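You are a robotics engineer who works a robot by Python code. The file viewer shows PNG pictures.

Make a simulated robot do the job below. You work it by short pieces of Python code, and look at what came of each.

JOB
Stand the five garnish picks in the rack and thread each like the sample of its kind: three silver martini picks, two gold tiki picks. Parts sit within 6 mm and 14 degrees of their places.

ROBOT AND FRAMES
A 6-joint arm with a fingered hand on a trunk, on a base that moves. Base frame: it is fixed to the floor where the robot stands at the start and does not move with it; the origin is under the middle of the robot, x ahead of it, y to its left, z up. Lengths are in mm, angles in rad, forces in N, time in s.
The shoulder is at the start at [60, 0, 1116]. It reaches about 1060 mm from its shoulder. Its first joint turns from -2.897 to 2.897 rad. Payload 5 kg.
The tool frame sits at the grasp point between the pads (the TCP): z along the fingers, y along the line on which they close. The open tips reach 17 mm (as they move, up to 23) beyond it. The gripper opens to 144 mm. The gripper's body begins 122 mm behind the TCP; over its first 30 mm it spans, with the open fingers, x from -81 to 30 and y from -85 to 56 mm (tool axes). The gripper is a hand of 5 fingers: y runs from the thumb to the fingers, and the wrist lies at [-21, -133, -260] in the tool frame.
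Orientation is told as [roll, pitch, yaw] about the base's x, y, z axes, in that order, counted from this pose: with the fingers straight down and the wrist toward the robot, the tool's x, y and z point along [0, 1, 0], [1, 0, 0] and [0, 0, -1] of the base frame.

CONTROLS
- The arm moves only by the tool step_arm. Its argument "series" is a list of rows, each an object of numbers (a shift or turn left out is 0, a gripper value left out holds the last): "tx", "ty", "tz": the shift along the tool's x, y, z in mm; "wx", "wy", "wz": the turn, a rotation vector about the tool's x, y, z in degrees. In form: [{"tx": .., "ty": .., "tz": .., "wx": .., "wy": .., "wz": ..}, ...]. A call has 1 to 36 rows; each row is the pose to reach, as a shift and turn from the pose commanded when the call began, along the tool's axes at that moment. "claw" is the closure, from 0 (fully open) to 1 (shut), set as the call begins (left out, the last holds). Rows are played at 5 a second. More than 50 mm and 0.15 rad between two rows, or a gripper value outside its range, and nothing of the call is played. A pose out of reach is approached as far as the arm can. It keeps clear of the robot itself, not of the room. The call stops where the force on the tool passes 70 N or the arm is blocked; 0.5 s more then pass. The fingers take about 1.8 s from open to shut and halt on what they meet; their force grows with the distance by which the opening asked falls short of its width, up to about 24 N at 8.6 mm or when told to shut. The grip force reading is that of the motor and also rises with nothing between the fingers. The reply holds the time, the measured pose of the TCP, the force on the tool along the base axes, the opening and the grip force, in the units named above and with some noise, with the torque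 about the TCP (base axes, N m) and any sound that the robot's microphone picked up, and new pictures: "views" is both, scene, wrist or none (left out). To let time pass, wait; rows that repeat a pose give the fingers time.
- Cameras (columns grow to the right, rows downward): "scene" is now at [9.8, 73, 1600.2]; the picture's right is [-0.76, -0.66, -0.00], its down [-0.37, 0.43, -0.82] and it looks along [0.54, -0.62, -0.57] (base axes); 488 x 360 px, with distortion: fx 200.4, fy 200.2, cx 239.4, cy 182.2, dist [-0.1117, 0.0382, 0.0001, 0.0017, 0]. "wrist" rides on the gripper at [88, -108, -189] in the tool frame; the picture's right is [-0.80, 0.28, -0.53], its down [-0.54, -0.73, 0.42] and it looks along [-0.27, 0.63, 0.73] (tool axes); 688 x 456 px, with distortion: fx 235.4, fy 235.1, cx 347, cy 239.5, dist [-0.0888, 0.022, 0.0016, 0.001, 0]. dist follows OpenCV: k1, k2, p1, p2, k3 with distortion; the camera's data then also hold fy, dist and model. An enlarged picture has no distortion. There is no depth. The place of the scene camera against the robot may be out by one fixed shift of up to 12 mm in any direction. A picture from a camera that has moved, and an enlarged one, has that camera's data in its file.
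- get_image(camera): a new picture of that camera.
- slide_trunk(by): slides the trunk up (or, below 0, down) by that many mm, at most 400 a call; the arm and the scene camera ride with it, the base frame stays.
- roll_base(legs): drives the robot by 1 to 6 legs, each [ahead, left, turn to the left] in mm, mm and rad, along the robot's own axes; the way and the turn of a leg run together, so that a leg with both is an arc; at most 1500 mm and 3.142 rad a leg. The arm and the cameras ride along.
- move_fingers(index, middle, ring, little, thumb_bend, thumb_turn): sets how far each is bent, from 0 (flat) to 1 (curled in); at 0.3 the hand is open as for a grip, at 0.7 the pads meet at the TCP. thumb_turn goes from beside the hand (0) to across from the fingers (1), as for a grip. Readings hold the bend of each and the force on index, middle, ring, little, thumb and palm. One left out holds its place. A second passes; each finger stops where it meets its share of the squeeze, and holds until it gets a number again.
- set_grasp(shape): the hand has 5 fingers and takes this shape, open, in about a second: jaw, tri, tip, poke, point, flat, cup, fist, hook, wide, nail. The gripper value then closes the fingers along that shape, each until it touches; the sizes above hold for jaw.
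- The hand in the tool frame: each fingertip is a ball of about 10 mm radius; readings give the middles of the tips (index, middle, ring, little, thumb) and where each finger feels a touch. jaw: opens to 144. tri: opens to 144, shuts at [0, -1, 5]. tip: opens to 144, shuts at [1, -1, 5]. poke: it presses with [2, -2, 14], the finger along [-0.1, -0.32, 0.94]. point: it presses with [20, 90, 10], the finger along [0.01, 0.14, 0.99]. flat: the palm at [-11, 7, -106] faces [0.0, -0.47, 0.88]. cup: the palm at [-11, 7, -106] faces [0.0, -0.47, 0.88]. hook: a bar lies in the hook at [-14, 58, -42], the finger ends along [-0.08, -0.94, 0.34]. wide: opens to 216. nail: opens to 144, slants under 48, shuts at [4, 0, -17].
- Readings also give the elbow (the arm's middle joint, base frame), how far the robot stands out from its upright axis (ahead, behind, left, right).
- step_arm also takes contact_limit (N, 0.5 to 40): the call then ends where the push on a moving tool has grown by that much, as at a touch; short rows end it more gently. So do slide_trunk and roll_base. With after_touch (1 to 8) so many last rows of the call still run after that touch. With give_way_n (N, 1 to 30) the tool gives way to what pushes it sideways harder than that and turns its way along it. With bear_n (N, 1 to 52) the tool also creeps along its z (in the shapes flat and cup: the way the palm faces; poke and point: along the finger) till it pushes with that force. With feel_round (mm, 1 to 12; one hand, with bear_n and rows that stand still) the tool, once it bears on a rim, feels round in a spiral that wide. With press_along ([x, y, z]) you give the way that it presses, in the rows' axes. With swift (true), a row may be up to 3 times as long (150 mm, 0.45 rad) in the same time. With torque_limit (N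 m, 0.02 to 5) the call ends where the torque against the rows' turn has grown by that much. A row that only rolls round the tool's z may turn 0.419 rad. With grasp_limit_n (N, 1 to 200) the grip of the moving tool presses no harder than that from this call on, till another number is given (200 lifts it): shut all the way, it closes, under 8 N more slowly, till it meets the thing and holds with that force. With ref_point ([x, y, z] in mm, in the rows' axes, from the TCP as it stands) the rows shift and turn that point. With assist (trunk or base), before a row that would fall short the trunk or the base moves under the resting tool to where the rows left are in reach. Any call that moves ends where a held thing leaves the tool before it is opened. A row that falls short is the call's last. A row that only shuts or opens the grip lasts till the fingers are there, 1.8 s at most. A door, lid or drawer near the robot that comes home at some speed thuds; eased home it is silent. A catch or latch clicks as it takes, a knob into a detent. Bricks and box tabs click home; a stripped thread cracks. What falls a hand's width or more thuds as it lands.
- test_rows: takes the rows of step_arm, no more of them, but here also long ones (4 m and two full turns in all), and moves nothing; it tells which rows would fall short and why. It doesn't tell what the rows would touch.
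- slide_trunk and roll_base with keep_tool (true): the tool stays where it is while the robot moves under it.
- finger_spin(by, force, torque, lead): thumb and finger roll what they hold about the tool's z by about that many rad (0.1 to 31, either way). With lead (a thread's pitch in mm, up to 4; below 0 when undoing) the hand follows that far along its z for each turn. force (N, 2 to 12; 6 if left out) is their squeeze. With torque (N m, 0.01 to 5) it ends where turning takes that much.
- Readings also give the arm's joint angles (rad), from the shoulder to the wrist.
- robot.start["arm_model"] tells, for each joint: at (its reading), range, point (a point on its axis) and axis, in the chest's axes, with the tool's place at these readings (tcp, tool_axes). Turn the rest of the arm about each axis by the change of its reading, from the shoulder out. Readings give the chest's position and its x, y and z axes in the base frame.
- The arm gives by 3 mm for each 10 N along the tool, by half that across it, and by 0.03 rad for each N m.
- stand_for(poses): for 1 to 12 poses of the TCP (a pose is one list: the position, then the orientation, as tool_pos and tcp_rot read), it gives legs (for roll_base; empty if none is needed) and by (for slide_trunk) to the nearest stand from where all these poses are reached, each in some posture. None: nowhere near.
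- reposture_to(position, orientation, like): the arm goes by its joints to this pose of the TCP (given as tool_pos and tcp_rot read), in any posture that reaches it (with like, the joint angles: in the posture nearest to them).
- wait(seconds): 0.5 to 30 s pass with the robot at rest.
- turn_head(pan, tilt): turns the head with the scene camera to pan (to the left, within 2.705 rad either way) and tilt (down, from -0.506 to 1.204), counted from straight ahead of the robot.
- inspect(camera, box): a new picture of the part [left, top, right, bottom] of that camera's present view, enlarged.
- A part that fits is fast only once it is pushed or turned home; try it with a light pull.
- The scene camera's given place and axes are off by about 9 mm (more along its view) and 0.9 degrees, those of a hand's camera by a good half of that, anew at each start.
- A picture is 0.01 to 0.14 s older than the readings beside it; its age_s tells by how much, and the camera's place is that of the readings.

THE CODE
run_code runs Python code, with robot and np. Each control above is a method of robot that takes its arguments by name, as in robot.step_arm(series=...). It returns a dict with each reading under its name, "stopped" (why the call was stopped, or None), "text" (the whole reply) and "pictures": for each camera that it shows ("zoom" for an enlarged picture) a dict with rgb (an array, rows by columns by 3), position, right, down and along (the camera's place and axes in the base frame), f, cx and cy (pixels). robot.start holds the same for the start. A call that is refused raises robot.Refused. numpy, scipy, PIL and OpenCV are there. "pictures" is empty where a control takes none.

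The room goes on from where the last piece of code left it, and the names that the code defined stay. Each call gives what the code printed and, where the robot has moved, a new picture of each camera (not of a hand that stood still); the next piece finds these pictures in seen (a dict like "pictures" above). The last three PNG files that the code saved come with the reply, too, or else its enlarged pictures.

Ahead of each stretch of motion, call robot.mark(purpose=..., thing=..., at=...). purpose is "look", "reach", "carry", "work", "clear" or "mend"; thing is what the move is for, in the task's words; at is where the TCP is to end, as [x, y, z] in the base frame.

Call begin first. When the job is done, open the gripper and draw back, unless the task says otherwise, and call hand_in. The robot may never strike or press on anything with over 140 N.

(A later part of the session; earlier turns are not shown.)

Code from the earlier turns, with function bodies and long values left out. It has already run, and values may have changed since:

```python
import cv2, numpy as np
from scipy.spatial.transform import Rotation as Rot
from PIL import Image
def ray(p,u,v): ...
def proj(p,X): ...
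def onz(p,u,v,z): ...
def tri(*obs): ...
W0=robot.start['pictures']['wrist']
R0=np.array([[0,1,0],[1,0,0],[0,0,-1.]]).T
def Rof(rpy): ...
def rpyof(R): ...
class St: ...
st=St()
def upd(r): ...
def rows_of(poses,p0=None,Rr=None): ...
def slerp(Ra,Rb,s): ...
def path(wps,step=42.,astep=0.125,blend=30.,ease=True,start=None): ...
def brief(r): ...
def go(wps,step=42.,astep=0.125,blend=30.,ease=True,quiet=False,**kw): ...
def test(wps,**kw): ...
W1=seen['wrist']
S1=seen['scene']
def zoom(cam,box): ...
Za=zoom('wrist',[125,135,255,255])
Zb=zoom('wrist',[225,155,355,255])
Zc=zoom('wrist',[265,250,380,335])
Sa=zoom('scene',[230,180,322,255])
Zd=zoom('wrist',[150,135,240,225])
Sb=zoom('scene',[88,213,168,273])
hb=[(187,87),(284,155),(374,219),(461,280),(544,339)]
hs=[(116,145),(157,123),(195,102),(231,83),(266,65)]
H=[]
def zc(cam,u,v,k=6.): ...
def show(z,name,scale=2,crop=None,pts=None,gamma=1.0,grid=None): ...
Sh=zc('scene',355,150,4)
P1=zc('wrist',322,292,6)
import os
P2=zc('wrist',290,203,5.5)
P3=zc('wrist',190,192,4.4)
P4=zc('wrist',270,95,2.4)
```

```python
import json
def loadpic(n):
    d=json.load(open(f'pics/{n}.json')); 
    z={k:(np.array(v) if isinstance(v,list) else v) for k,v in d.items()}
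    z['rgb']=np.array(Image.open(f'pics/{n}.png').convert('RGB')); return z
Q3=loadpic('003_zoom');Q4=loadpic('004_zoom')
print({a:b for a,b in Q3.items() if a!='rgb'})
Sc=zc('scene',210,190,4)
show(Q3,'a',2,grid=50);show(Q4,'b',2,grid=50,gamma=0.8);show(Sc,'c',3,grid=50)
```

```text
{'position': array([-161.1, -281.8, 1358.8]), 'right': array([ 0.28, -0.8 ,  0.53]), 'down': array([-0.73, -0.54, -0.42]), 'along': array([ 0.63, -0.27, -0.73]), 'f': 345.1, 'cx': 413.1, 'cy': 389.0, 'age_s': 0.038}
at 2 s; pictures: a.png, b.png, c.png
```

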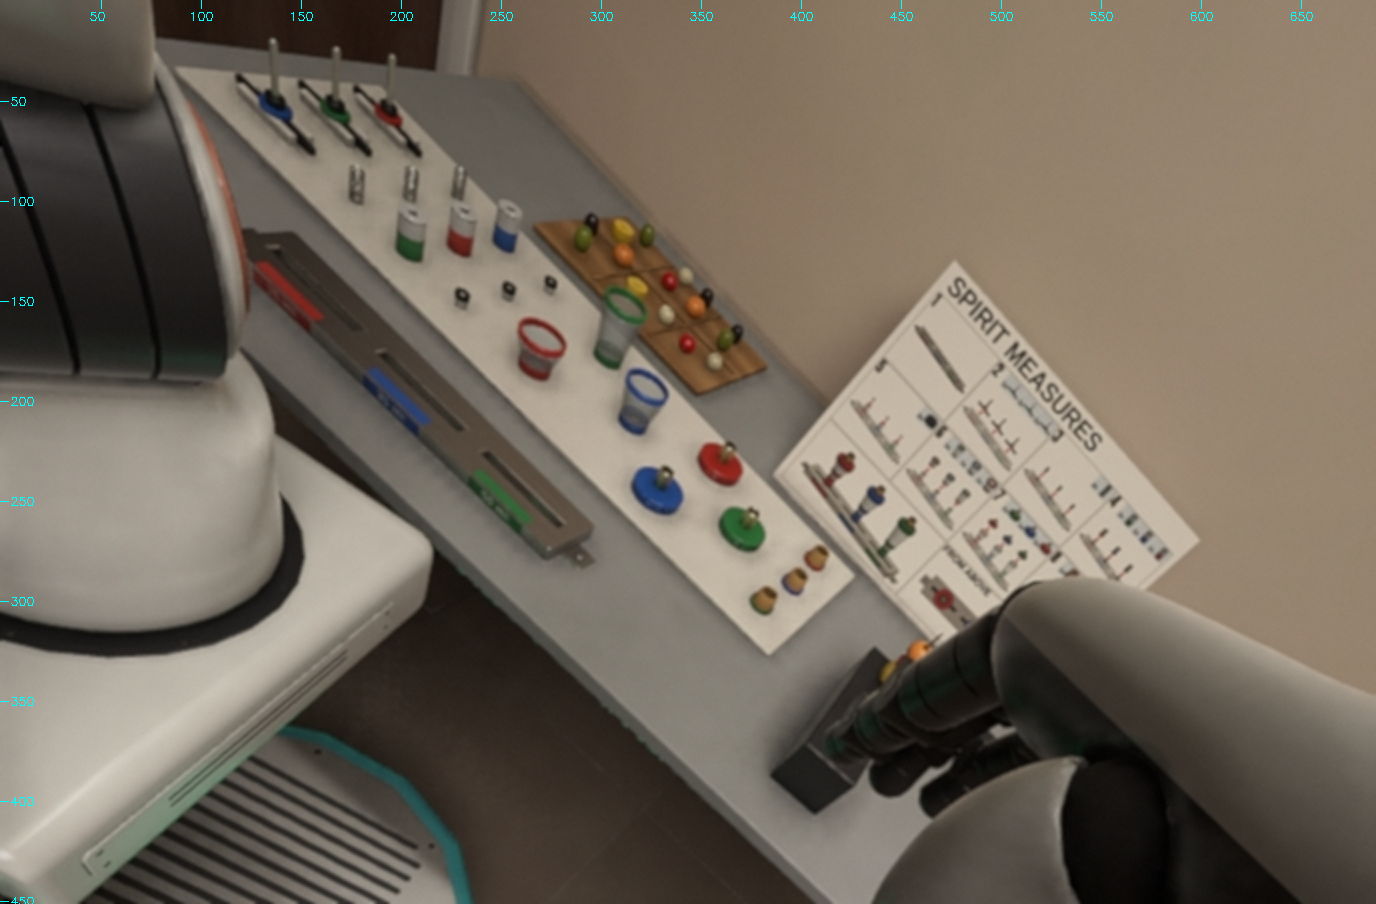

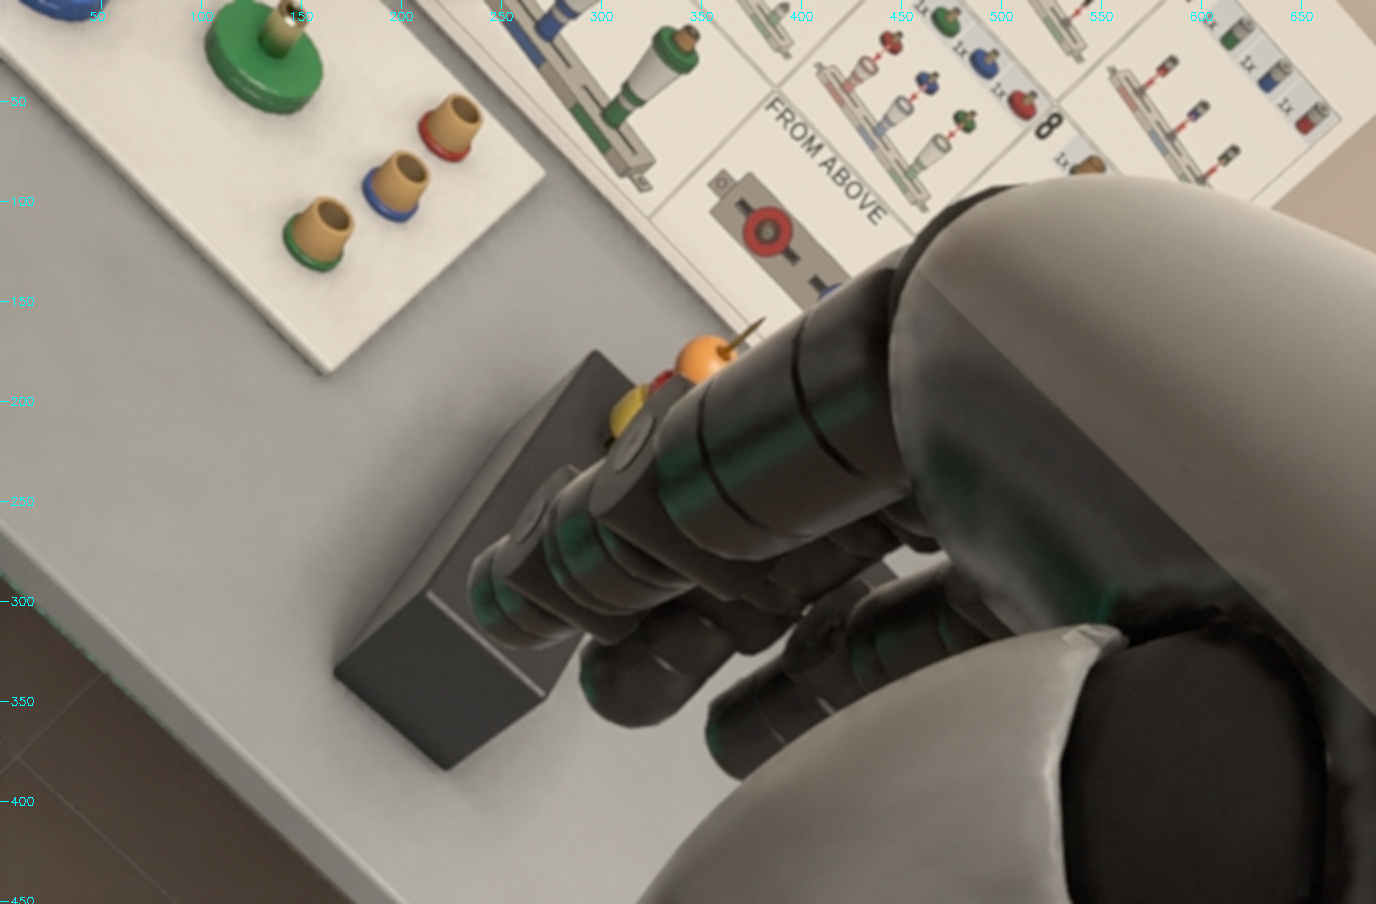

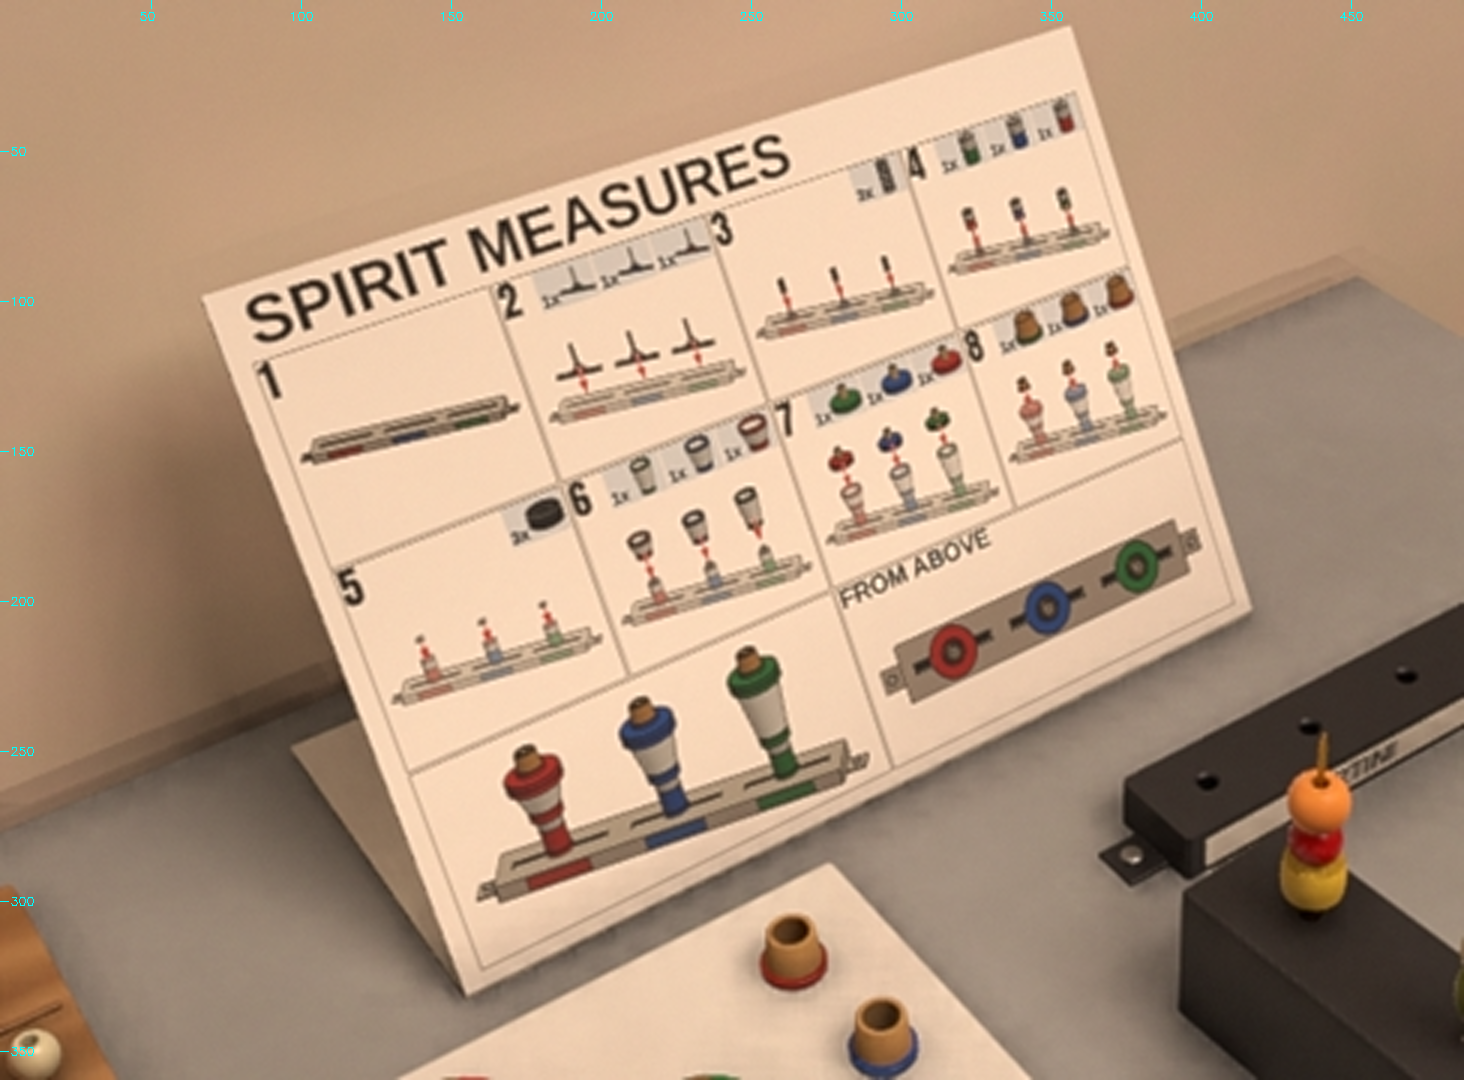

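```python
from scipy.optimize import least_squares
OBS=[]  # (pic, cam, viewid, name, u, v, sigma_px)
def add(p,cam,vid,scale,d,sig=1.0,off=(0,0)):
    for n,(U,V) in d.items():
        OBS.append((p,cam,vid,n,(U+.5)/scale-.5+off[0],(V+.5)/scale-.5+off[1],sig))
add(Q3,'wrist','w0',2,dict(cTL=(955,260),cTR=(1199,540),cBL=(774,474),bdNR=(697,393),bdFR=(766,368),bdNL=(534,229),onionR=(714,360),cherryR=(687,343),orangeL=(624,254),onionM=(667,314)),0.7)
add(Q4,'wrist','w0',2,dict(matN=(329,371),matF=(545,173),corkR=(462,109),corkB=(410,166),corkG=(334,213),cRed=(768,231),cX1=(779,89),cX2=(1059,102),cX3=(651,216),tikiTip=(765,317),blkNL=(428,592),blkNR=(545,695),blkFL=(596,350)),0.8)
add(P4,'wrist','w1',2,dict(cTR=(1163,452),cBL=(249,410),cBR=(873,871),matF=(481,622),corkR=(351,561),corkB=(269,612),corkG=(153,657),cRed=(691,649),cBlue=(766,706),cGreen=(838,762),cX1=(662,519),cX2=(887,503),cX3=(595,650),cX4=(571,231),cX5=(504,391),bdFR=(264,187),onionR=(63,156)),0.8)
add(P3,'wrist','w1',2,dict(matN=(389,288),tikiTip=(874,65),martTip=(572,299),blkNL=(284,648),blkNR=(590,797),blkFR=(1056,328)),0.8)
add(P2,'wrist','w1',2,dict(h1=(307,134),h2=(540,299),h3=(760,454),h4=(970,603),h5=(1170,744),scrL=(121,72),scrR=(1264,870),lMa=(157,150),lMb=(780,581),lMc=(756,615),lTa=(850,630),lTd=(824,662),lTb=(1192,867),lTc=(1162,895),lMd=(142,194)),0.8)
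add(P1,'wrist','w1',2,dict(tip1=(612,68),tip2=(726,134),tip3=(835,205),tip4=(941,274),tip5=(1045,342),trayFL=(517,78),end1=(372,541),end2=(503,615),end3=(630,690),end4=(753,761),end5=(875,832)),1.0)
add(Sc,'scene','s1',3,dict(cTL=(202,297),cTR=(1071,25),cBL=(468,994),cBR=(1251,609),matF=(830,863),corkR=(791,930),corkB=(882,1014),cRed=(953,651),cBlue=(1047,607),cGreen=(1136,566),cX1=(831,591),cX2=(962,331),cX3=(893,767),cX4=(562,482),cX5=(629,675),tikiTip=(1323,733),h1=(1207,780),h2=(1310,725),h3=(1406,675),scrL=(1131,853),lMa=(1206,840),blkFL=(1183,893),onionR=(35,1054)),0.7)
add(Sa,'scene','s1',1,dict(h4=(231,83),h5=(266,65),martTip=(232,176),blkNL=(235,292),blkNR=(279,261),matN=(81,305),tip2=(343,106),tip3=(360,98),tip4=(375,89),tip5=(389,80),trayFL=(322,134),corkG=(15,278)),1.2)
add(Sb,'scene','s1',1,dict(bdNR=(442,154),bdFR=(380,37),bdNL=(79,331),cherryR=(356,145),orangeL=(167,201),onionM=(296,163)),1.2)
TOOLOBS=[] # (pic, toolpose, X in tool, u, v, sigma_mm)
T0=(np.array(robot.start['tool_pos']),Rof(robot.start['tcp_rot']))
TOOLOBS.append((Q4,T0,np.array([-15.7,81.9,5.7]),636/2,672/2,1.5))
TOOLOBS.append((Q4,T0,np.array([9.7,81.4,4.2]),524/2,594/2,2.))
CAL={'wrist':np.zeros(6),'scene':np.zeros(6)}
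VC={}
def corr(p,cam=None,c=None,vc=None):
    cam=cam or p.get('cam'); c=CAL[cam] if c is None else c
    M=np.array([p['right'],p['down'],p['along']],float).T
    U,_,Vt=np.linalg.svd(M);M=U@Vt
    M2=M@Rot.from_rotvec(c[3:]).as_matrix(); pos=np.array(p['position'],float)+M@c[:3]
    if vc is not None:
        M2=Rot.from_rotvec(vc[3:]).as_matrix()@M2; pos=pos+vc[:3]
    q=dict(p);q.update(position=pos,right=M2[:,0],down=M2[:,1],along=M2[:,2]);return q
def pin(p,X):
    d=X-p['position']; z=d@p['along']
    return np.array([p['cx']+p['f']*(d@p['right'])/z,p['cy']+p['f']*(d@p['down'])/z])
PT={}
def bundle(verbose=True,vs=(0.3,0.001),extra=None):
    from collections import Counter
    cnt={}
    for o in OBS: cnt.setdefault(o[3],set()).add(o[2])
    names=[n for n in cnt if len(cnt[n])>=2]
    obs=[o for o in OBS if o[3] in names]
    vids=sorted({o[2] for o in obs})
    X0=[]
    for n in names:
        X0.append(tri(*[(corr(o[0],o[1]),o[4],o[5]) for o in obs if o[3]==n])[0])
    x0=np.concatenate([CAL['wrist'],CAL['scene'],np.zeros(6*len(vids)),np.ravel(X0)])
    nv=len(vids); ni={n:i for i,n in enumerate(names)}
    pics={}
    for o in obs: pics.setdefault(id(o[0]),[o[0],o[1],o[2],[]])[3].append(o)
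    def res(x,full=False):
        c={'wrist':x[:6],'scene':x[6:12]};V=x[12:12+6*nv].reshape(-1,6);X=x[12+6*nv:].reshape(-1,3)
        out=[];lab=[]
        for p,cam,vid,os_ in pics.values():
            q=corr(p,cam,c[cam],V[vids.index(vid)])
            d=X[[ni[o[3]] for o in os_]]-q['position'];z=d@q['along']
            uv=np.stack([q['cx']+q['f']*(d@q['right'])/z,q['cy']+q['f']*(d@q['down'])/z],1)
            e=(uv-np.array([[o[4],o[5]] for o in os_]))/np.array([o[6] for o in os_])[:,None]
            out.append(e.ravel()); lab+=[(vid,o[3],ee) for o,ee in zip(os_,e)]
        for p,T,Xt,u,v,s in TOOLOBS:
            q=corr(p,'wrist',c['wrist']);Xw=T[0]+T[1]@Xt
            e=(pin(q,Xw)-[u,v])/p['f']*((Xw-q['position'])@q['along'])/s; out.append(e); lab.append(('tool',str(Xt),e))
        out.append(x[:3]/3);out.append(x[3:6]/0.006);out.append(x[6:9]/8);out.append(x[9:12]/0.01)
        out.append((V[:,:3]/vs[0]).ravel());out.append((V[:,3:]/vs[1]).ravel())
        if extra: out.append(extra({n:X[i] for n,i in ni.items()}))
        if full: return lab
        return np.concatenate(out)
    xs=np.concatenate([[1,1,1,.002,.002,.002]*(2+nv),np.ones(3*len(names))])
    s=least_squares(res,x0,loss='soft_l1',f_scale=1.5,x_scale=xs)
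    x=s.x;CAL['wrist']=x[:6];CAL['scene']=x[6:12]
    for i,v in enumerate(vids): VC[v]=x[12+6*i:18+6*i]
    for n,i in ni.items(): PT[n]=x[12+6*nv+3*i:15+6*nv+3*i]
    sd=np.sqrt(np.diag(np.linalg.pinv(s.jac.T@s.jac)))
    print('wrist',x[:3],np.degrees(x[3:6]),'sd',sd[:3],np.degrees(sd[3:6]));print('scene',x[6:9],np.degrees(x[9:12]),'sd',sd[6:9],np.degrees(sd[9:12]))
    lab=res(x,True);print('rms',np.sqrt(np.mean([l[2]**2 for l in lab])))
    for l in lab:
        if np.linalg.norm(l[2])>2.2 or l[0]=='tool': print('  ',l)
    if verbose:
        for v in vids: print(v,VC[v][:3],np.degrees(VC[v][3:]))
bundle()
YAW=-0.205
def Rz(a): return Rot.from_euler('z',a).as_matrix()
def toT(X): return np.array(X)@Rz(YAW)
def frT(X): return np.array(X,float)@Rz(YAW).T
for n in sorted(PT): print(n,PT[n],toT(PT[n]))
```

```text
wrist [ 5.07  0.42 -0.09] [-0.12 -0.03 -0.16] sd [1.4  1.47 2.77] [0.22 0.17 0.22]
scene [ 2.59 14.8  -1.49] [0.14 0.34 0.36] sd [4.21 3.64 3.73] [0.22 0.26 0.27]
rms 0.4473426964734777
   ('s1', 'blkNL', array([1.88, 1.21]))
   ('tool', '[-15.7  81.9   5.7]', array([0.34, 0.48]))
   ('tool', '[ 9.7 81.4  4.2]', array([ 0.02, -0.32]))
s1 [-0.01  0.   -0.01] [-0. -0. -0.]
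w0 [0.02 0.01 0.03] [-0.03  0.    0.06]
w1 [-0.01 -0.01 -0.02] [ 0.03 -0.   -0.05]
bdFR [ 828.65 -166.8   856.71] [845.25   5.38 856.71]
bdNL [725.07 122.77 852.39] [684.9  267.8  852.39]
bdNR [ 661.18 -130.87  859.07] [673.97   6.46 859.07]
blkFL [ 401.68 -444.22  920.84] [ 483.7  -353.15  920.84]
blkNL [ 234.33 -418.45  923.7 ] [ 314.6  -361.99  923.7 ]
blkNR [ 226.56 -474.31  922.5 ] [ 318.37 -418.26  922.5 ]
cBL [ 628.28 -258.03  858.34] [ 667.65 -124.73  858.34]
cBR [ 536.73 -669.83  856.59] [ 661.85 -546.55  856.59]
cBlue [ 581.77 -567.11  896.86] [ 685.04 -436.81  896.86]
cGreen [ 570.47 -619.84  895.86] [ 684.71 -490.74  895.86]
cRed [ 593.81 -515.13  896.3 ] [ 686.24 -383.46  896.3 ]
cTL [ 775.92 -291.94 1119.4 ] [ 819.1  -127.87 1119.4 ]
cTR [ 682.61 -703.48 1118.29] [ 811.52 -549.79 1118.29]
cX1 [ 628.23 -474.57  939.95] [ 711.68 -336.75  939.95]
cX2 [ 644.38 -581.99 1019.12] [ 749.36 -438.63 1019.12]
cX3 [ 586.33 -465.13  864.46] [ 668.74 -336.03  864.46]
cX4 [ 691.22 -384.8  1018.72] [ 755.08 -236.03 1018.72]
cX5 [ 651.62 -375.9   940.78] [ 714.5  -235.38  940.78]
cherryR [711.14 -85.91 872.91] [713.74  60.65 872.91]
corkB [ 473.4  -345.15  883.02] [ 533.75 -241.56  883.02]
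corkG [ 416.01 -327.31  883.36] [ 473.93 -235.77  883.36]
corkR [ 534.12 -353.39  881.66] [ 594.88 -237.26  881.66]
h1 [ 462.53 -539.13  876.87] [ 562.59 -433.68  876.87]
h2 [ 448.98 -598.27  876.84] [ 561.36 -494.34  876.84]
h3 [ 436.3  -657.17  876.  ] [ 560.94 -554.59  876.  ]
h4 [ 423.87 -716.86  874.39] [ 560.92 -615.56  874.39]
h5 [ 410.92 -776.59  873.62] [ 560.4  -676.68  873.62]
lMa [ 443.38 -513.93  871.49] [ 538.72 -412.91  871.49]
martTip [ 272.18 -452.58 1016.36] [ 358.61 -387.7  1016.36]
matF [ 568.37 -407.34  857.6 ] [ 639.39 -283.11  857.6 ]
matN [ 364.45 -361.18  856.79] [ 430.34 -279.43  856.79]
onionM [731.74 -45.51 872.67] [725.68 104.4  872.67]
onionR [ 721.88 -122.13  871.23] [731.63  27.38 871.23]
orangeL [770.91  37.39 874.81] [747.15 193.54 874.81]
scrL [ 472.03 -497.85  856.96] [ 563.49 -391.33  856.96]
tikiTip [ 355.63 -465.76 1016.06] [ 443.   -383.61 1016.06]
tip2 [ 303.52 -774.54  866.03] [ 454.84 -696.54  866.03]
tip3 [ 296.49 -801.69  866.99] [ 453.48 -724.54  866.99]
tip4 [ 290.31 -829.3   866.79] [ 453.05 -752.83  866.79]
tip5 [ 284.74 -857.86  865.3 ] [ 453.41 -781.93  865.3 ]
trayFL [ 306.64 -732.59  849.82] [ 449.35 -654.83  849.82]
at 2 s; pictures: none, as the robot has not moved
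```

```python
AM=robot.start['arm_model']
JP=np.array(AM['point'],float);JA=np.array(AM['axis'],float);JQ=np.array(AM['at']);JR=np.array(AM['range'])
TA=np.array(AM['tool_axes'],float)
Rt0=TA.T if np.allclose(TA.T,R0,atol=0.01) else TA
def fk(q):
    R=np.eye(3);t=np.zeros(3);pts=[]
    for i in range(7):
        pts.append(R@JP[i]+t)
        if i==2: continue
        Ri=Rot.from_rotvec(JA[i]/np.linalg.norm(JA[i])*(q[i]-JQ[i])).as_matrix()
        t=t+R@(JP[i]-Ri@JP[i]);R=R@Ri
    return R@np.array(AM['tcp'])+t,R@Rt0,np.array(pts)
IDX=[0,1,3,4,5,6]
def ik(p,R,q0,chest):
    cp,ch=chest;Rc=Rz(ch);pl=Rc.T@(np.array(p)-cp);Rl=Rc.T@R
    def f(x):
        q=np.zeros(7);q[IDX]=x;a,b,_=fk(q)
        return np.concatenate([a-pl,300*Rot.from_matrix(b@Rl.T).as_rotvec()])
    s=least_squares(f,np.array(q0)[IDX],method='lm')
    q=np.zeros(7);q[IDX]=s.x
    return q,np.linalg.norm(s.fun),fk(q)[2]@Rc.T+cp
print(fk(st.r['joint angles'])[0]+st.r['chest position'],st.p)
def Rax(ax,a): return Rot.from_rotvec(np.array(ax,float)*a).as_matrix()
RT=Rz(YAW)
def Rpick(a,rho):  # T frame: x toward pick tip, y to the right
    Rb=np.array([[1,0,0],[0,-1,0],[0,0,-1.]]).T
    return RT@Rax([1,0,0],rho)@Rax([0,1,0],a)@Rb
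def Rplace(a,az):  # tool z azimuth az (left of +X')
    Rb=np.array([[1,0,0],[0,-1,0],[0,0,-1.]]).T
    return RT@Rz(az)@Rax([0,1,0],a-np.pi/2)@Rb
a=np.radians(35);rho=np.radians(18)
CAMT=np.array([88,-108,-189.]);WRT=np.array([-21,-133,-260.])
print('cam pick',toT(Rpick(a,rho)@CAMT),'wrist',toT(Rpick(a,rho)@WRT))
print('cam place',toT(Rplace(a,0)@CAMT),'wrist',toT(Rplace(a,0)@WRT))
def follow(seq,chest,q0,n=8):
    q=np.array(q0,float);prev=None
    for name,p,R in seq:
        if prev is None: prev=(fk(q)[0]@Rz(chest[1]).T+chest[0],Rz(chest[1])@fk(q)[1])
        for s in np.linspace(0,1,n+1)[1:]:
            q,e,pts=ik(prev[0]*(1-s)+p*s,slerp(prev[1],R,s),q,chest)
        prev=(p,R)
        print(f'{name:8s}',q,round(e,1),'elbow',toT(pts[3]).round(),'wrist',toT(pts[5]).round(),'LIMIT' if np.any((q<JR[:,0]-1e-6)|(q>JR[:,1]+1e-6)) else '')
    return q
for Yb in (-250,-350):
    chest=(frT([0,Yb,1116]),YAW);print(Yb)
    seq=[('p5',frT([410,-782,866]),Rpick(a,rho)),('h5',frT([560,-677,915]),Rplace(a,0)),('p4',frT([410,-753,866]),Rpick(a,rho)),('h1',frT([562,-434,915]),Rplace(a,0.55)),('h2',frT([562,-494,915]),Rplace(a,0.25)),('h3',frT([562,-554,915]),Rplace(a,0.0))]
    follow(seq,chest,st.r['joint angles'])
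```

```text
[ 131.86 -676.77 1154.03] [ 132.1 -679.6 1150.9]
cam pick [180.49  70.47 132.61] wrist [131.93  56.95 255.11]
cam place [-104.35  108.    180.49] wrist [-225.02  133.    131.93]
-250
p5       [ 0.78  0.92  0.    1.2  -1.08  1.42  0.4 ] 0.0 elbow [ 278. -463. 1300.] wrist [ 542. -725. 1122.] 
h5       [ 0.82  0.5   0.    2.24  0.1  -0.8   1.43] 0.0 elbow [ 200. -398. 1408.] wrist [ 335. -544. 1047.] 
p4       [ 0.75  0.86  0.    1.3  -1.08  1.4   0.46] 0.0 elbow [ 276. -449. 1317.] wrist [ 542. -696. 1122.] 
h1       [ 0.67  0.36  0.    2.52  2.31  1.02 -2.09] 0.0 elbow [ 188. -349. 1433.] wrist [ 300. -438. 1047.] 
h2       [ 0.6   0.36  0.    2.53  2.75  0.98 -2.19] 0.0 elbow [ 194. -340. 1434.] wrist [ 311. -420. 1047.] 
h3       [ 0.56  0.39  0.    2.46  3.12  0.95 -2.29] 0.0 elbow [ 206. -339. 1429.] wrist [ 337. -421. 1047.] LIMIT
-350
p5       [ 0.66  0.74  0.    1.52 -1.06  1.36  0.6 ] 0.0 elbow [ 272. -514. 1351.] wrist [ 542. -725. 1122.] 
h5       [ 0.62  0.4   0.    2.43 -3.23  0.92  4.02] 0.0 elbow [ 204. -450. 1426.] wrist [ 335. -544. 1047.] LIMIT
p4       [ 0.62  0.7   0.    1.59 -1.05  1.35  0.65] 0.0 elbow [ 270. -500. 1362.] wrist [ 542. -696. 1122.] 
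h1       [ 0.35  0.3   0.    2.66  0.11 -1.07  1.5 ] 0.0 elbow [ 193. -398. 1443.] wrist [ 300. -438. 1047.] LIMIT
h2       [ 0.28  0.3   0.    2.65  0.53 -1.06  1.41] 0.0 elbow [ 199. -388. 1442.] wrist [ 311. -420. 1047.] LIMIT
h3       [ 0.25  0.33  0.    2.58  0.85 -1.05  1.32] 0.0 elbow [ 209. -387. 1437.] wrist [ 337. -421. 1047.] LIMIT
at 2 s; pictures: none, as the robot has not moved
```

```python
for Xb,Yb in ((-80,-600),(-80,-700),(-80,-800)):
    chest=(frT([Xb,Yb,1116]),YAW);print(Xb,Yb)
    seq=[('p5',frT([410,-782,866]),Rpick(a,rho)),('h5',frT([560,-677,915]),Rplace(a,0)),('p4',frT([410,-753,866]),Rpick(a,rho)),('h1',frT([562,-434,915]),Rplace(a,0.55)),('h2',frT([562,-494,915]),Rplace(a,0.25)),('h3',frT([562,-554,915]),Rplace(a,0.0))]
    follow(seq,chest,[0.3,0.4,0,1.8,-0.5,1.5,0.5])
W1c=corr(W1,'wrist')
for n,uv in dict(foot=(247,355),foot2=(285,350),bin=(390,395),wallcorner=(437,350)).items(): print(n,toT(onz(W1c,*uv,0)))
for n,uv in dict(edge=(0,190),edge2=(300,355),right=(386,193),right2=(372,250)).items(): print(n,toT(onz(W1c,*uv,850)))
S1c=corr(S1,'scene')
for n,uv in dict(fr1=(372,247),fr2=(450,305),fr3=(487,328)).items(): print(n,toT(onz(S1c,*uv,0)))
z=zoom('wrist',[100,260,480,456])
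```

```text
-80 -600
p5       [ 0.22  0.66  0.    1.66 -0.95  1.53  0.87] 0.0 elbow [ 222. -653. 1372.] wrist [ 542. -725. 1122.] 
h5       [-0.16  0.43  0.    2.37 -2.34  1.06  3.69] 0.0 elbow [ 163. -571. 1421.] wrist [ 335. -544. 1047.] LIMIT
p4       [ 0.17  0.65  0.    1.68 -0.93  1.54  0.9 ] 0.0 elbow [ 222. -641. 1375.] wrist [ 542. -696. 1122.] 
h1       [-0.47  0.43  0.    2.37 -2.58  0.98  3.77] 0.0 elbow [ 145. -516. 1421.] wrist [ 300. -438. 1047.] LIMIT
h2       [-0.5   0.46  0.    2.32 -2.24  1.08  3.64] 0.0 elbow [ 150. -508. 1416.] wrist [ 311. -420. 1047.] LIMIT
h3       [-0.47  0.49  0.    2.25 -2.02  1.17  3.54] 0.0 elbow [ 161. -509. 1409.] wrist [ 337. -421. 1047.] LIMIT
-80 -700
p5       [ 0.05  0.63  0.    1.71 -0.88  1.58  0.98] 0.0 elbow [ 220. -710. 1379.] wrist [ 542. -725. 1122.] 
h5       [-0.41  0.47  0.    2.28 -2.08  1.15  3.58] 0.0 elbow [ 161. -620. 1413.] wrist [ 335. -544. 1047.] LIMIT
p4       [-0.01  0.63  0.    1.71 -0.86  1.59  1.01] 0.0 elbow [ 220. -698. 1380.] wrist [ 542. -696. 1122.] 
h1       [-0.69  0.51  0.    2.2  -2.29  1.01  3.61] 0.0 elbow [ 142. -568. 1405.] wrist [ 300. -438. 1047.] LIMIT
h2       [-0.7   0.54  0.    2.14 -2.    1.15  3.49] 0.0 elbow [ 147. -559. 1398.] wrist [ 311. -420. 1047.] LIMIT
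h3       [-0.66  0.58  0.    2.08 -1.83  1.27  3.41] 0.0 elbow [ 159. -560. 1391.] wrist [ 337. -421. 1047.] LIMIT
-80 -800
p5       [-0.13  0.64  0.    1.7  -0.81  1.64  1.07] 0.0 elbow [ 221. -767. 1377.] wrist [ 542. -725. 1122.] 
h5       [-0.63  0.55  0.    2.13 -1.86  1.25  3.44] 0.0 elbow [ 158. -671. 1397.] wrist [ 335. -544. 1047.] LIMIT
p4       [-0.18  0.65  0.    1.68 -0.79  1.67  1.09] 0.0 elbow [ 222. -755. 1374.] wrist [ 542. -696. 1122.] 
h1       [-0.85  0.63  0.    1.98 -2.05  1.05  3.43] 0.0 elbow [ 139. -620. 1380.] wrist [ 300. -438. 1047.] LIMIT
h2       [-0.85  0.66  0.    1.91 -1.82  1.24  3.32] 0.0 elbow [ 144. -612. 1371.] wrist [ 311. -420. 1047.] LIMIT
h3       [-0.82  0.69  0.    1.85 -1.69  1.39  3.26] 0.0 elbow [ 156. -613. 1364.] wrist [ 337. -421. 1047.] LIMIT
foot [ 303.45 -768.97    0.  ]
foot2 [ 403.07 -939.11    0.  ]
bin [  422.89 -1697.31     0.  ]
wallcorner [  870.99 -2094.71     0.  ]
edge [ 267.35 -176.    850.  ]
edge2 [ 253.42 -729.8   850.  ]
right [ 872.59 -805.6   850.  ]
right2 [ 598.69 -817.34  850.  ]
fr1 [  121.07 -1665.37     0.  ]
fr2 [ -496.55 -1581.16     0.  ]
fr3 [ -657.73 -1586.35     0.  ]
at 2 s; pictures: 023_zoom.png
```

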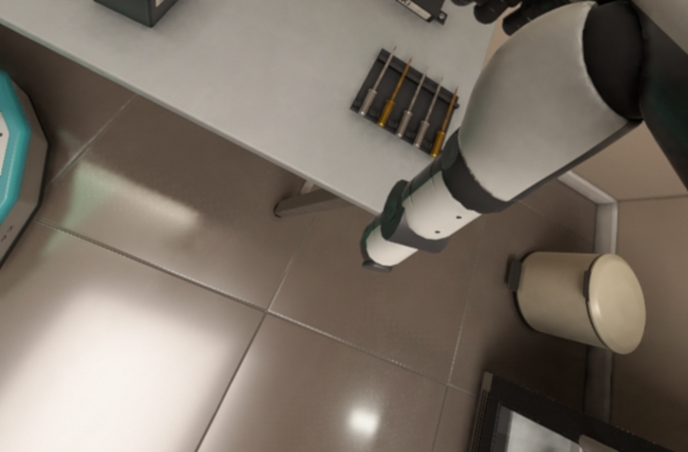

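```python
for Xb,Yb,Zb_ in ((-100,-750,916),(-100,-750,816),(-120,-650,866),(-100,-850,966)):
    chest=(frT([Xb,Yb,Zb_]),YAW);print(Xb,Yb,Zb_)
    seq=[('p5',frT([410,-782,866]),Rpick(a,rho)),('h5',frT([560,-677,915]),Rplace(a,0)),('p4',frT([410,-753,866]),Rpick(a,rho)),('h1',frT([562,-434,915]),Rplace(a,0.55)),('h2',frT([562,-494,915]),Rplace(a,0.25)),('h3',frT([562,-554,915]),Rplace(a,0.0))]
    follow(seq,chest,[0.3,0.4,0,1.8,-0.5,1.5,0.5])
```

```text
-100 -750 916
p5       [-0.04  0.42  0.    1.49 -1.12  2.17  0.59] 0.0 elbow [ 142. -742. 1222.] wrist [ 542. -725. 1122.] 
h5       [-0.5   0.1   0.    2.11 -1.68  1.23  2.91] 0.0 elbow [  28. -713. 1264.] wrist [ 335. -544. 1047.] 
p4       [-0.09  0.43  0.    1.48 -1.12  2.2   0.62] 0.0 elbow [ 144. -732. 1221.] wrist [ 542. -696. 1122.] 
h1       [-0.74  0.19  0.    2.01 -1.73  0.93  2.93] 0.0 elbow [  39. -678. 1256.] wrist [ 300. -438. 1047.] 
h2       [-0.75  0.24  0.    1.94 -1.67  1.24  2.87] 0.0 elbow [  50. -666. 1251.] wrist [ 311. -421. 1047.] 
h3       [-0.72  0.29  0.    1.88 -1.64  1.46  2.83] 0.0 elbow [  65. -659. 1244.] wrist [ 337. -421. 1047.] 
-100 -750 816
p5       [-0.04  0.38  0.    1.3  -1.42  2.56  0.23] 0.0 elbow [ 130. -742. 1129.] wrist [ 542. -725. 1122.] 
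h5       [-0.5  -0.02  0.    1.99 -1.59  1.32  2.61] 0.0 elbow [ -10. -733. 1171.] wrist [ 335. -544. 1047.] 
p4       [-0.09  0.39  0.    1.29 -1.44  2.61  0.24] 0.0 elbow [ 131. -734. 1128.] wrist [ 542. -696. 1122.] 
h1       [-0.74  0.07  0.    1.88 -1.53  0.99  2.59] 0.0 elbow [  10. -705. 1166.] wrist [ 300. -438. 1047.] 
h2       [-0.75  0.13  0.    1.82 -1.58  1.33  2.59] 0.0 elbow [  22. -692. 1162.] wrist [ 311. -421. 1047.] 
h3       [-0.72  0.18  0.    1.76 -1.61  1.57  2.57] 0.0 elbow [  38. -682. 1157.] wrist [ 337. -421. 1047.] 
-120 -650 866
p5       [ 0.13  0.47  0.    1.3  -1.28  2.29  0.31] 0.0 elbow [ 135. -674. 1164.] wrist [ 542. -725. 1122.] 
h5       [-0.26 -0.02  0.    2.12 -1.64  1.02  2.79] 0.0 elbow [ -26. -641. 1220.] wrist [ 335. -544. 1047.] 
p4       [ 0.08  0.46  0.    1.31 -1.28  2.31  0.34] 0.0 elbow [ 133. -664. 1165.] wrist [ 542. -696. 1122.] 
h1       [-0.53  0.01  0.    2.09 -1.66  0.74  2.81] 0.0 elbow [ -22. -628. 1220.] wrist [ 300. -438. 1047.] 
h2       [-0.55  0.06  0.    2.03 -1.63  1.07  2.77] 0.0 elbow [  -8. -618. 1217.] wrist [ 311. -421. 1047.] 
h3       [-0.52  0.12  0.    1.96 -1.62  1.29  2.74] 0.0 elbow [  10. -609. 1213.] wrist [ 337. -421. 1047.] 
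-100 -850 966
p5       [-0.21  0.5   0.    1.5  -1.    2.12  0.8 ] 0.0 elbow [ 161. -806. 1257.] wrist [ 542. -725. 1122.] 
h5       [-0.69  0.32  0.    1.97 -1.67  1.37  2.98] 0.0 elbow [  77. -755. 1289.] wrist [ 335. -544. 1047.] 
p4       [-0.26  0.52  0.    1.47 -0.99  2.15  0.82] 0.0 elbow [ 164. -796. 1253.] wrist [ 542. -696. 1122.] 
h1       [-0.88  0.44  0.    1.8  -1.73  1.06  2.96] 0.0 elbow [  80. -706. 1269.] wrist [ 300. -438. 1047.] 
h2       [-0.89  0.49  0.    1.72 -1.66  1.36  2.89] 0.0 elbow [  88. -694. 1260.] wrist [ 311. -421. 1047.] 
h3       [-0.85  0.53  0.    1.66 -1.63  1.58  2.85] 0.0 elbow [ 101. -690. 1252.] wrist [ 337. -421. 1047.]
at 2 s; pictures: none, as the robot has not moved
```

```python
th=np.linspace(0,2*np.pi,40)
fp=np.array([frT([-100+319*np.cos(t),Y+319*np.sin(t),0]) for Y in (-350,-700) for t in th])
show(W1,'a',1.5,pts=proj(W1c,fp));show(S1,'b',2,pts=proj(S1c,fp));show(W0,'c',1.5,pts=proj(corr(W0,'wrist'),fp))
```

```text
at 2 s; pictures: a.png, b.png, c.png
```

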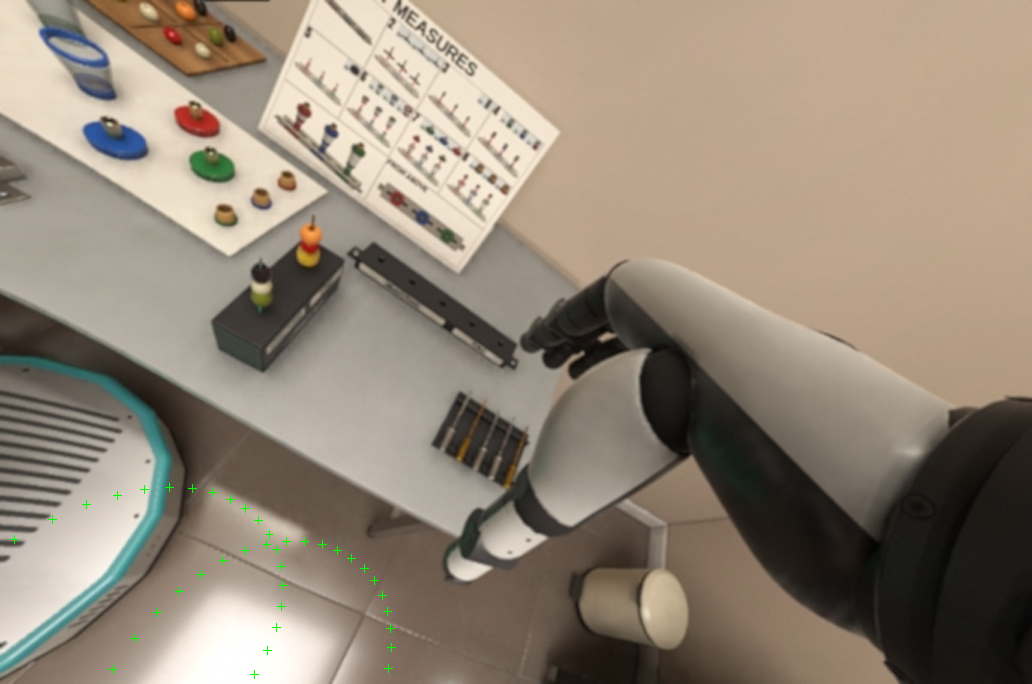

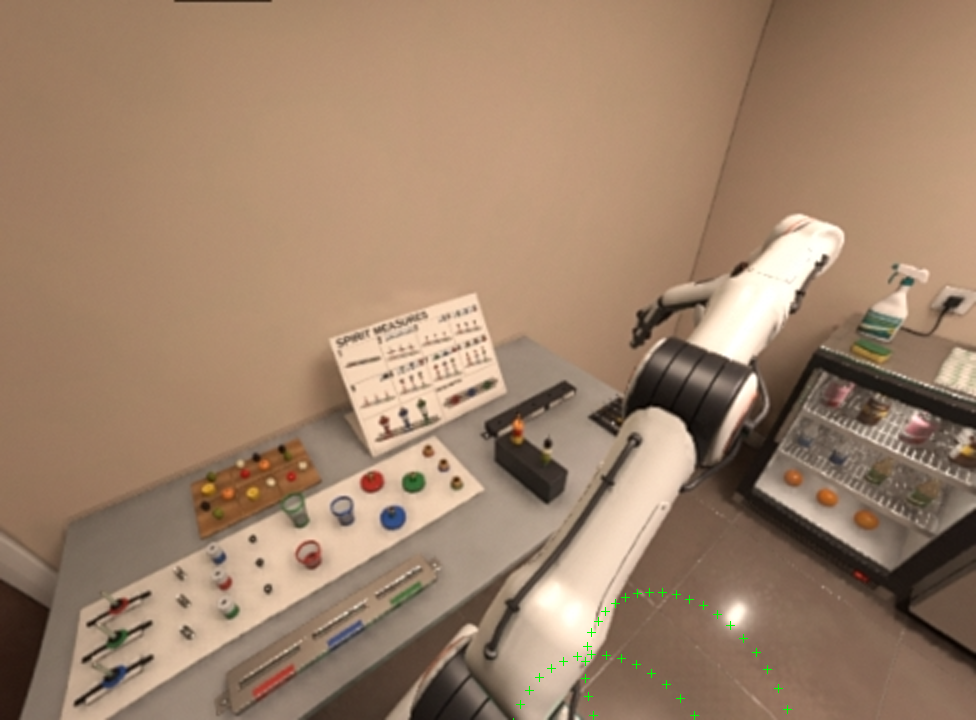

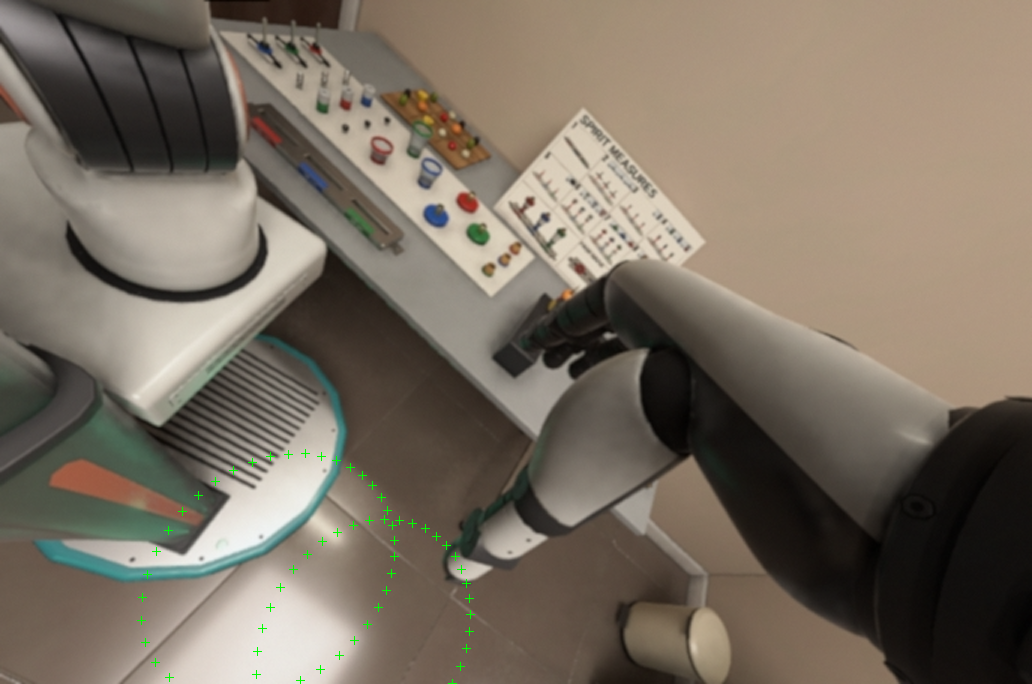

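```python
def leg_to(xy,h):
    x0,y0,h0=st.r['robot x, y, heading']
    d=Rz(h0)[:2,:2].T@(np.array(xy)[:2]-[x0,y0]);t=h-h0
    V=np.eye(2) if abs(t)<1e-6 else np.array([[np.sin(t)/t,-(1-np.cos(t))/t],[(1-np.cos(t))/t,np.sin(t)/t]])
    al=np.linalg.solve(V,d);return [float(al[0]),float(al[1]),float(t)]
leg=leg_to(frT([-100,-700,0]),YAW);print(leg)
robot.mark(purpose='reach',thing='gold tiki pick',at=[float(v) for v in frT([410,-782,866])])
r=upd(robot.roll_base(legs=[leg],keep_tool=True));print(r['text'])
```

```text
[-170.61545021405433, -686.1084278970995, -0.205]
t: 9.4
tool_pos: [128.4, -683.2, 1151.4]
tcp_rot: [-0.001, 0.004, -0.207]
wrist_force: [-0.4, 0.5, 0.5]
ft_torque: [0.0, 0.01, 0.01]
grip_width: 143.6
grip_force: 0.1
shape: jaw
bend: [0.3, 0.3, 0.3, 0.3, 0.3, 0.97]
finger forces: [0.0, 0.1, 0.0, 0.1, 0.0, 0.0]
fingertips: [[9.7, 81.4, 4.2], [-15.7, 81.9, 5.7], [-39.2, 83.4, -0.3], [-61.5, 80.1, -26.8], [-0.1, -84.1, 3.0]]
joint angles: [1.396, -0.237, 0.0, 2.042, 0.246, 1.436, -1.897]
elbow: [-40.6, -270.1, 1469.3]
trunk travel left (down, up): [-525.0, 65.0]
robot x, y, heading: [-88.6, -311.5, -0.096]
stands out: [364.0, 319.0, 319.0, 444.0]
chest position: [-92.9, -309.2, 1115.3]
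chest axes: [[0.9953, -0.0964, 0.0], [0.0964, 0.9953, 0.0006], [-0.0001, -0.0006, 1.0]]
head pan, tilt: [-0.855, 0.607]
cut short: leg 1
at 9 s; pictures: scene, wrist
```

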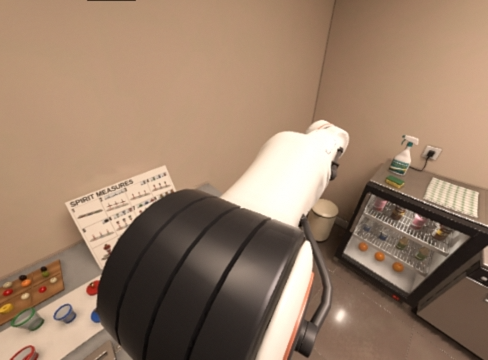

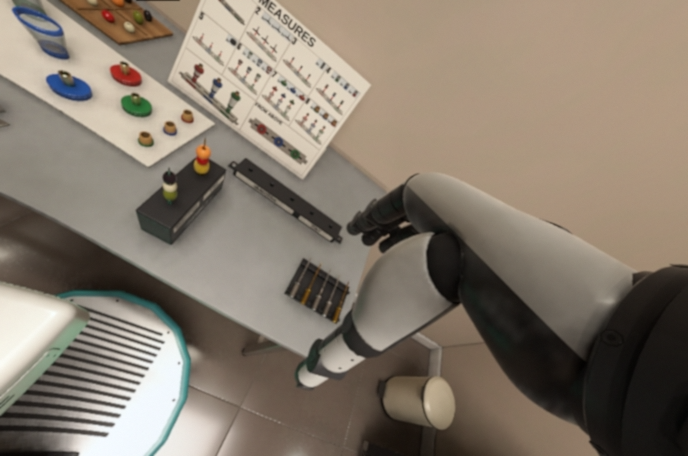

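```python
P5=zc('wrist',285,240,2.8)
q=corr(P5)
show(P5,'a',2,pts=[pin(q,PT[n]) for n in ('h1','h2','h3','h4','h5','tip2','tip3','tip4','tip5','trayFL','scrL','cBR','tikiTip','martTip')],gamma=0.8)
tgt=[(frT([405,-782,990]),Rpick(a,rho))]
r=robot.test_rows(series=rows_of(path(tgt)));print(r['text'])
```

```text
every row is in reach
fingertips at the last pose, as now bent (base frame): [[227.0, -922.0, 956.0], [205.0, -922.0, 969.0], [189.0, -926.0, 986.0], [185.0, -933.0, 1020.0], [252.0, -770.0, 1013.0]]
at 9 s; pictures: scene, wrist, a.png
```

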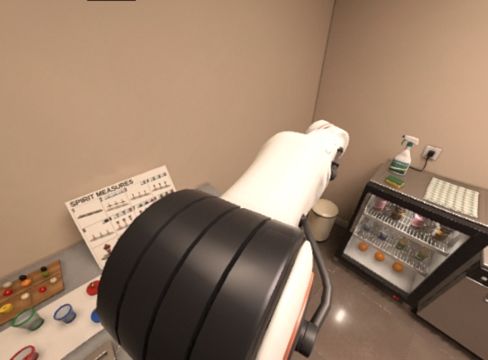

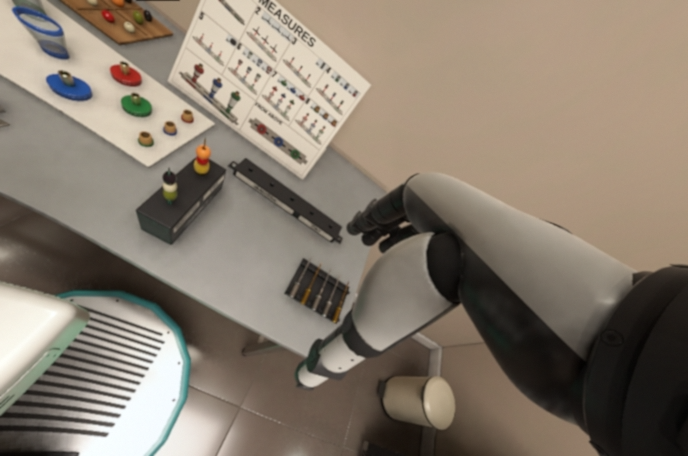

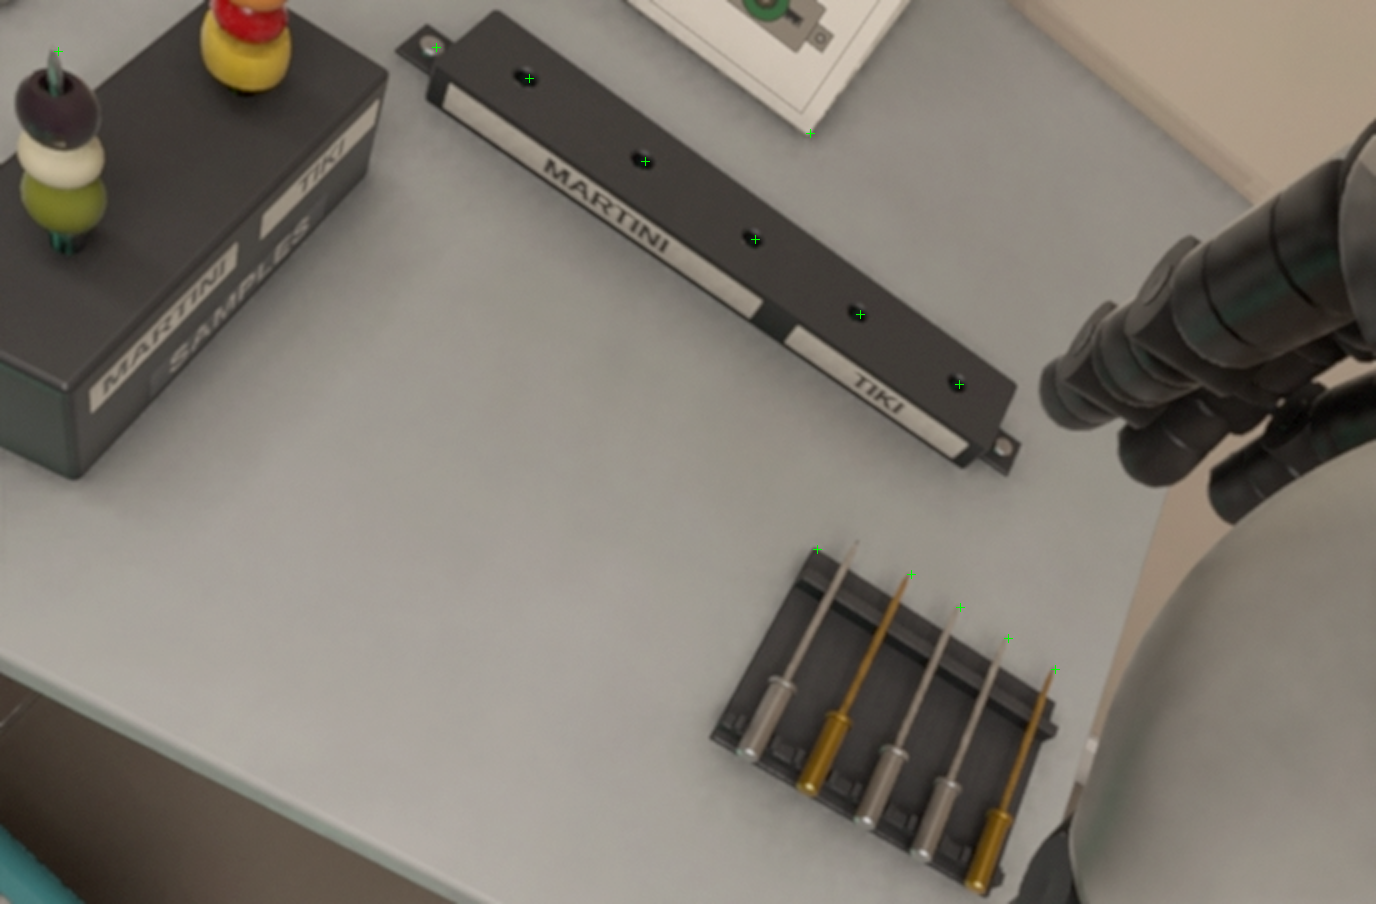

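```python
r=upd(robot.set_grasp(shape='tip'));print(r['text'])
r=go([(frT([405,-782,990]),Rpick(a,rho))],claw=0.93);print(r['text'])
```

```text
t: 10.3
tool_pos: [128.2, -682.7, 1151.7]
tcp_rot: [-0.003, 0.004, -0.208]
wrist_force: [-0.7, -0.5, -0.5]
ft_torque: [-0.04, 0.03, 0.0]
grip_width: 140.0
grip_force: 0.0
shape: tip
bend: [0.32, 0.92, 0.93, 0.93, 0.31, 0.97]
finger forces: [0.0, 0.0, 0.0, 0.1, 0.0, 0.1]
fingertips: [[0.5, 76.0, 5.4], [-13.0, -4.9, -65.2], [-36.4, -10.3, -74.5], [-52.4, -12.5, -80.4], [-0.1, -84.1, 3.0]]
joint angles: [1.396, -0.237, 0.0, 2.042, 0.246, 1.435, -1.897]
elbow: [-35.0, -270.1, 1467.3]
trunk travel left (down, up): [-525.0, 65.0]
robot x, y, heading: [-88.6, -311.4, -0.096]
stands out: [346.0, 319.0, 319.0, 443.0]
chest position: [-93.0, -308.7, 1115.3]
chest axes: [[0.9954, -0.0963, 0.0002], [0.0963, 0.9954, 0.0003], [-0.0002, -0.0003, 1.0]]
head pan, tilt: [-0.855, 0.607]
t 14.3 pos [236.4, -849.1, 989.0] rot [-0.611, 0.314, -1.778] F [0.0, -0.2, 0.0] w 11.4 gf 0.1 ff [0.0, 0.0, 0.0, 0.1, 0.0, 0.1] stopped None
t: 14.3
tool_pos: [236.4, -849.1, 989.0]
tcp_rot: [-0.611, 0.314, -1.778]
wrist_force: [0.0, -0.2, 0.0]
ft_torque: [0.0, 0.01, 0.03]
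grip_width: 11.4
grip_force: 0.1
shape: tip
bend: [0.67, 0.93, 0.95, 0.96, 0.66, 1.0]
finger forces: [0.0, 0.0, 0.0, 0.1, 0.0, 0.1]
fingertips: [[2.1, 14.0, 5.9], [-11.7, -4.7, -66.4], [-36.3, -9.7, -78.6], [-52.1, -12.2, -88.1], [0.2, -17.5, 4.2]]
joint angles: [0.792, 0.691, 0.0, 1.264, -1.126, 1.653, 0.283]
elbow: [127.9, -514.5, 1366.4]
joints allow a turn about the tool's z of: [0.873, -1.92]
trunk travel left (down, up): [-525.0, 65.0]
robot x, y, heading: [-88.6, -311.4, -0.096]
stands out: [600.0, 319.0, 319.0, 605.0]
chest position: [-92.5, -309.0, 1115.8]
chest axes: [[0.9953, -0.0963, -0.0009], [0.0963, 0.9953, 0.0011], [0.0008, -0.0012, 1.0]]
head pan, tilt: [-0.855, 0.607]
at 14 s; pictures: scene, wrist
```

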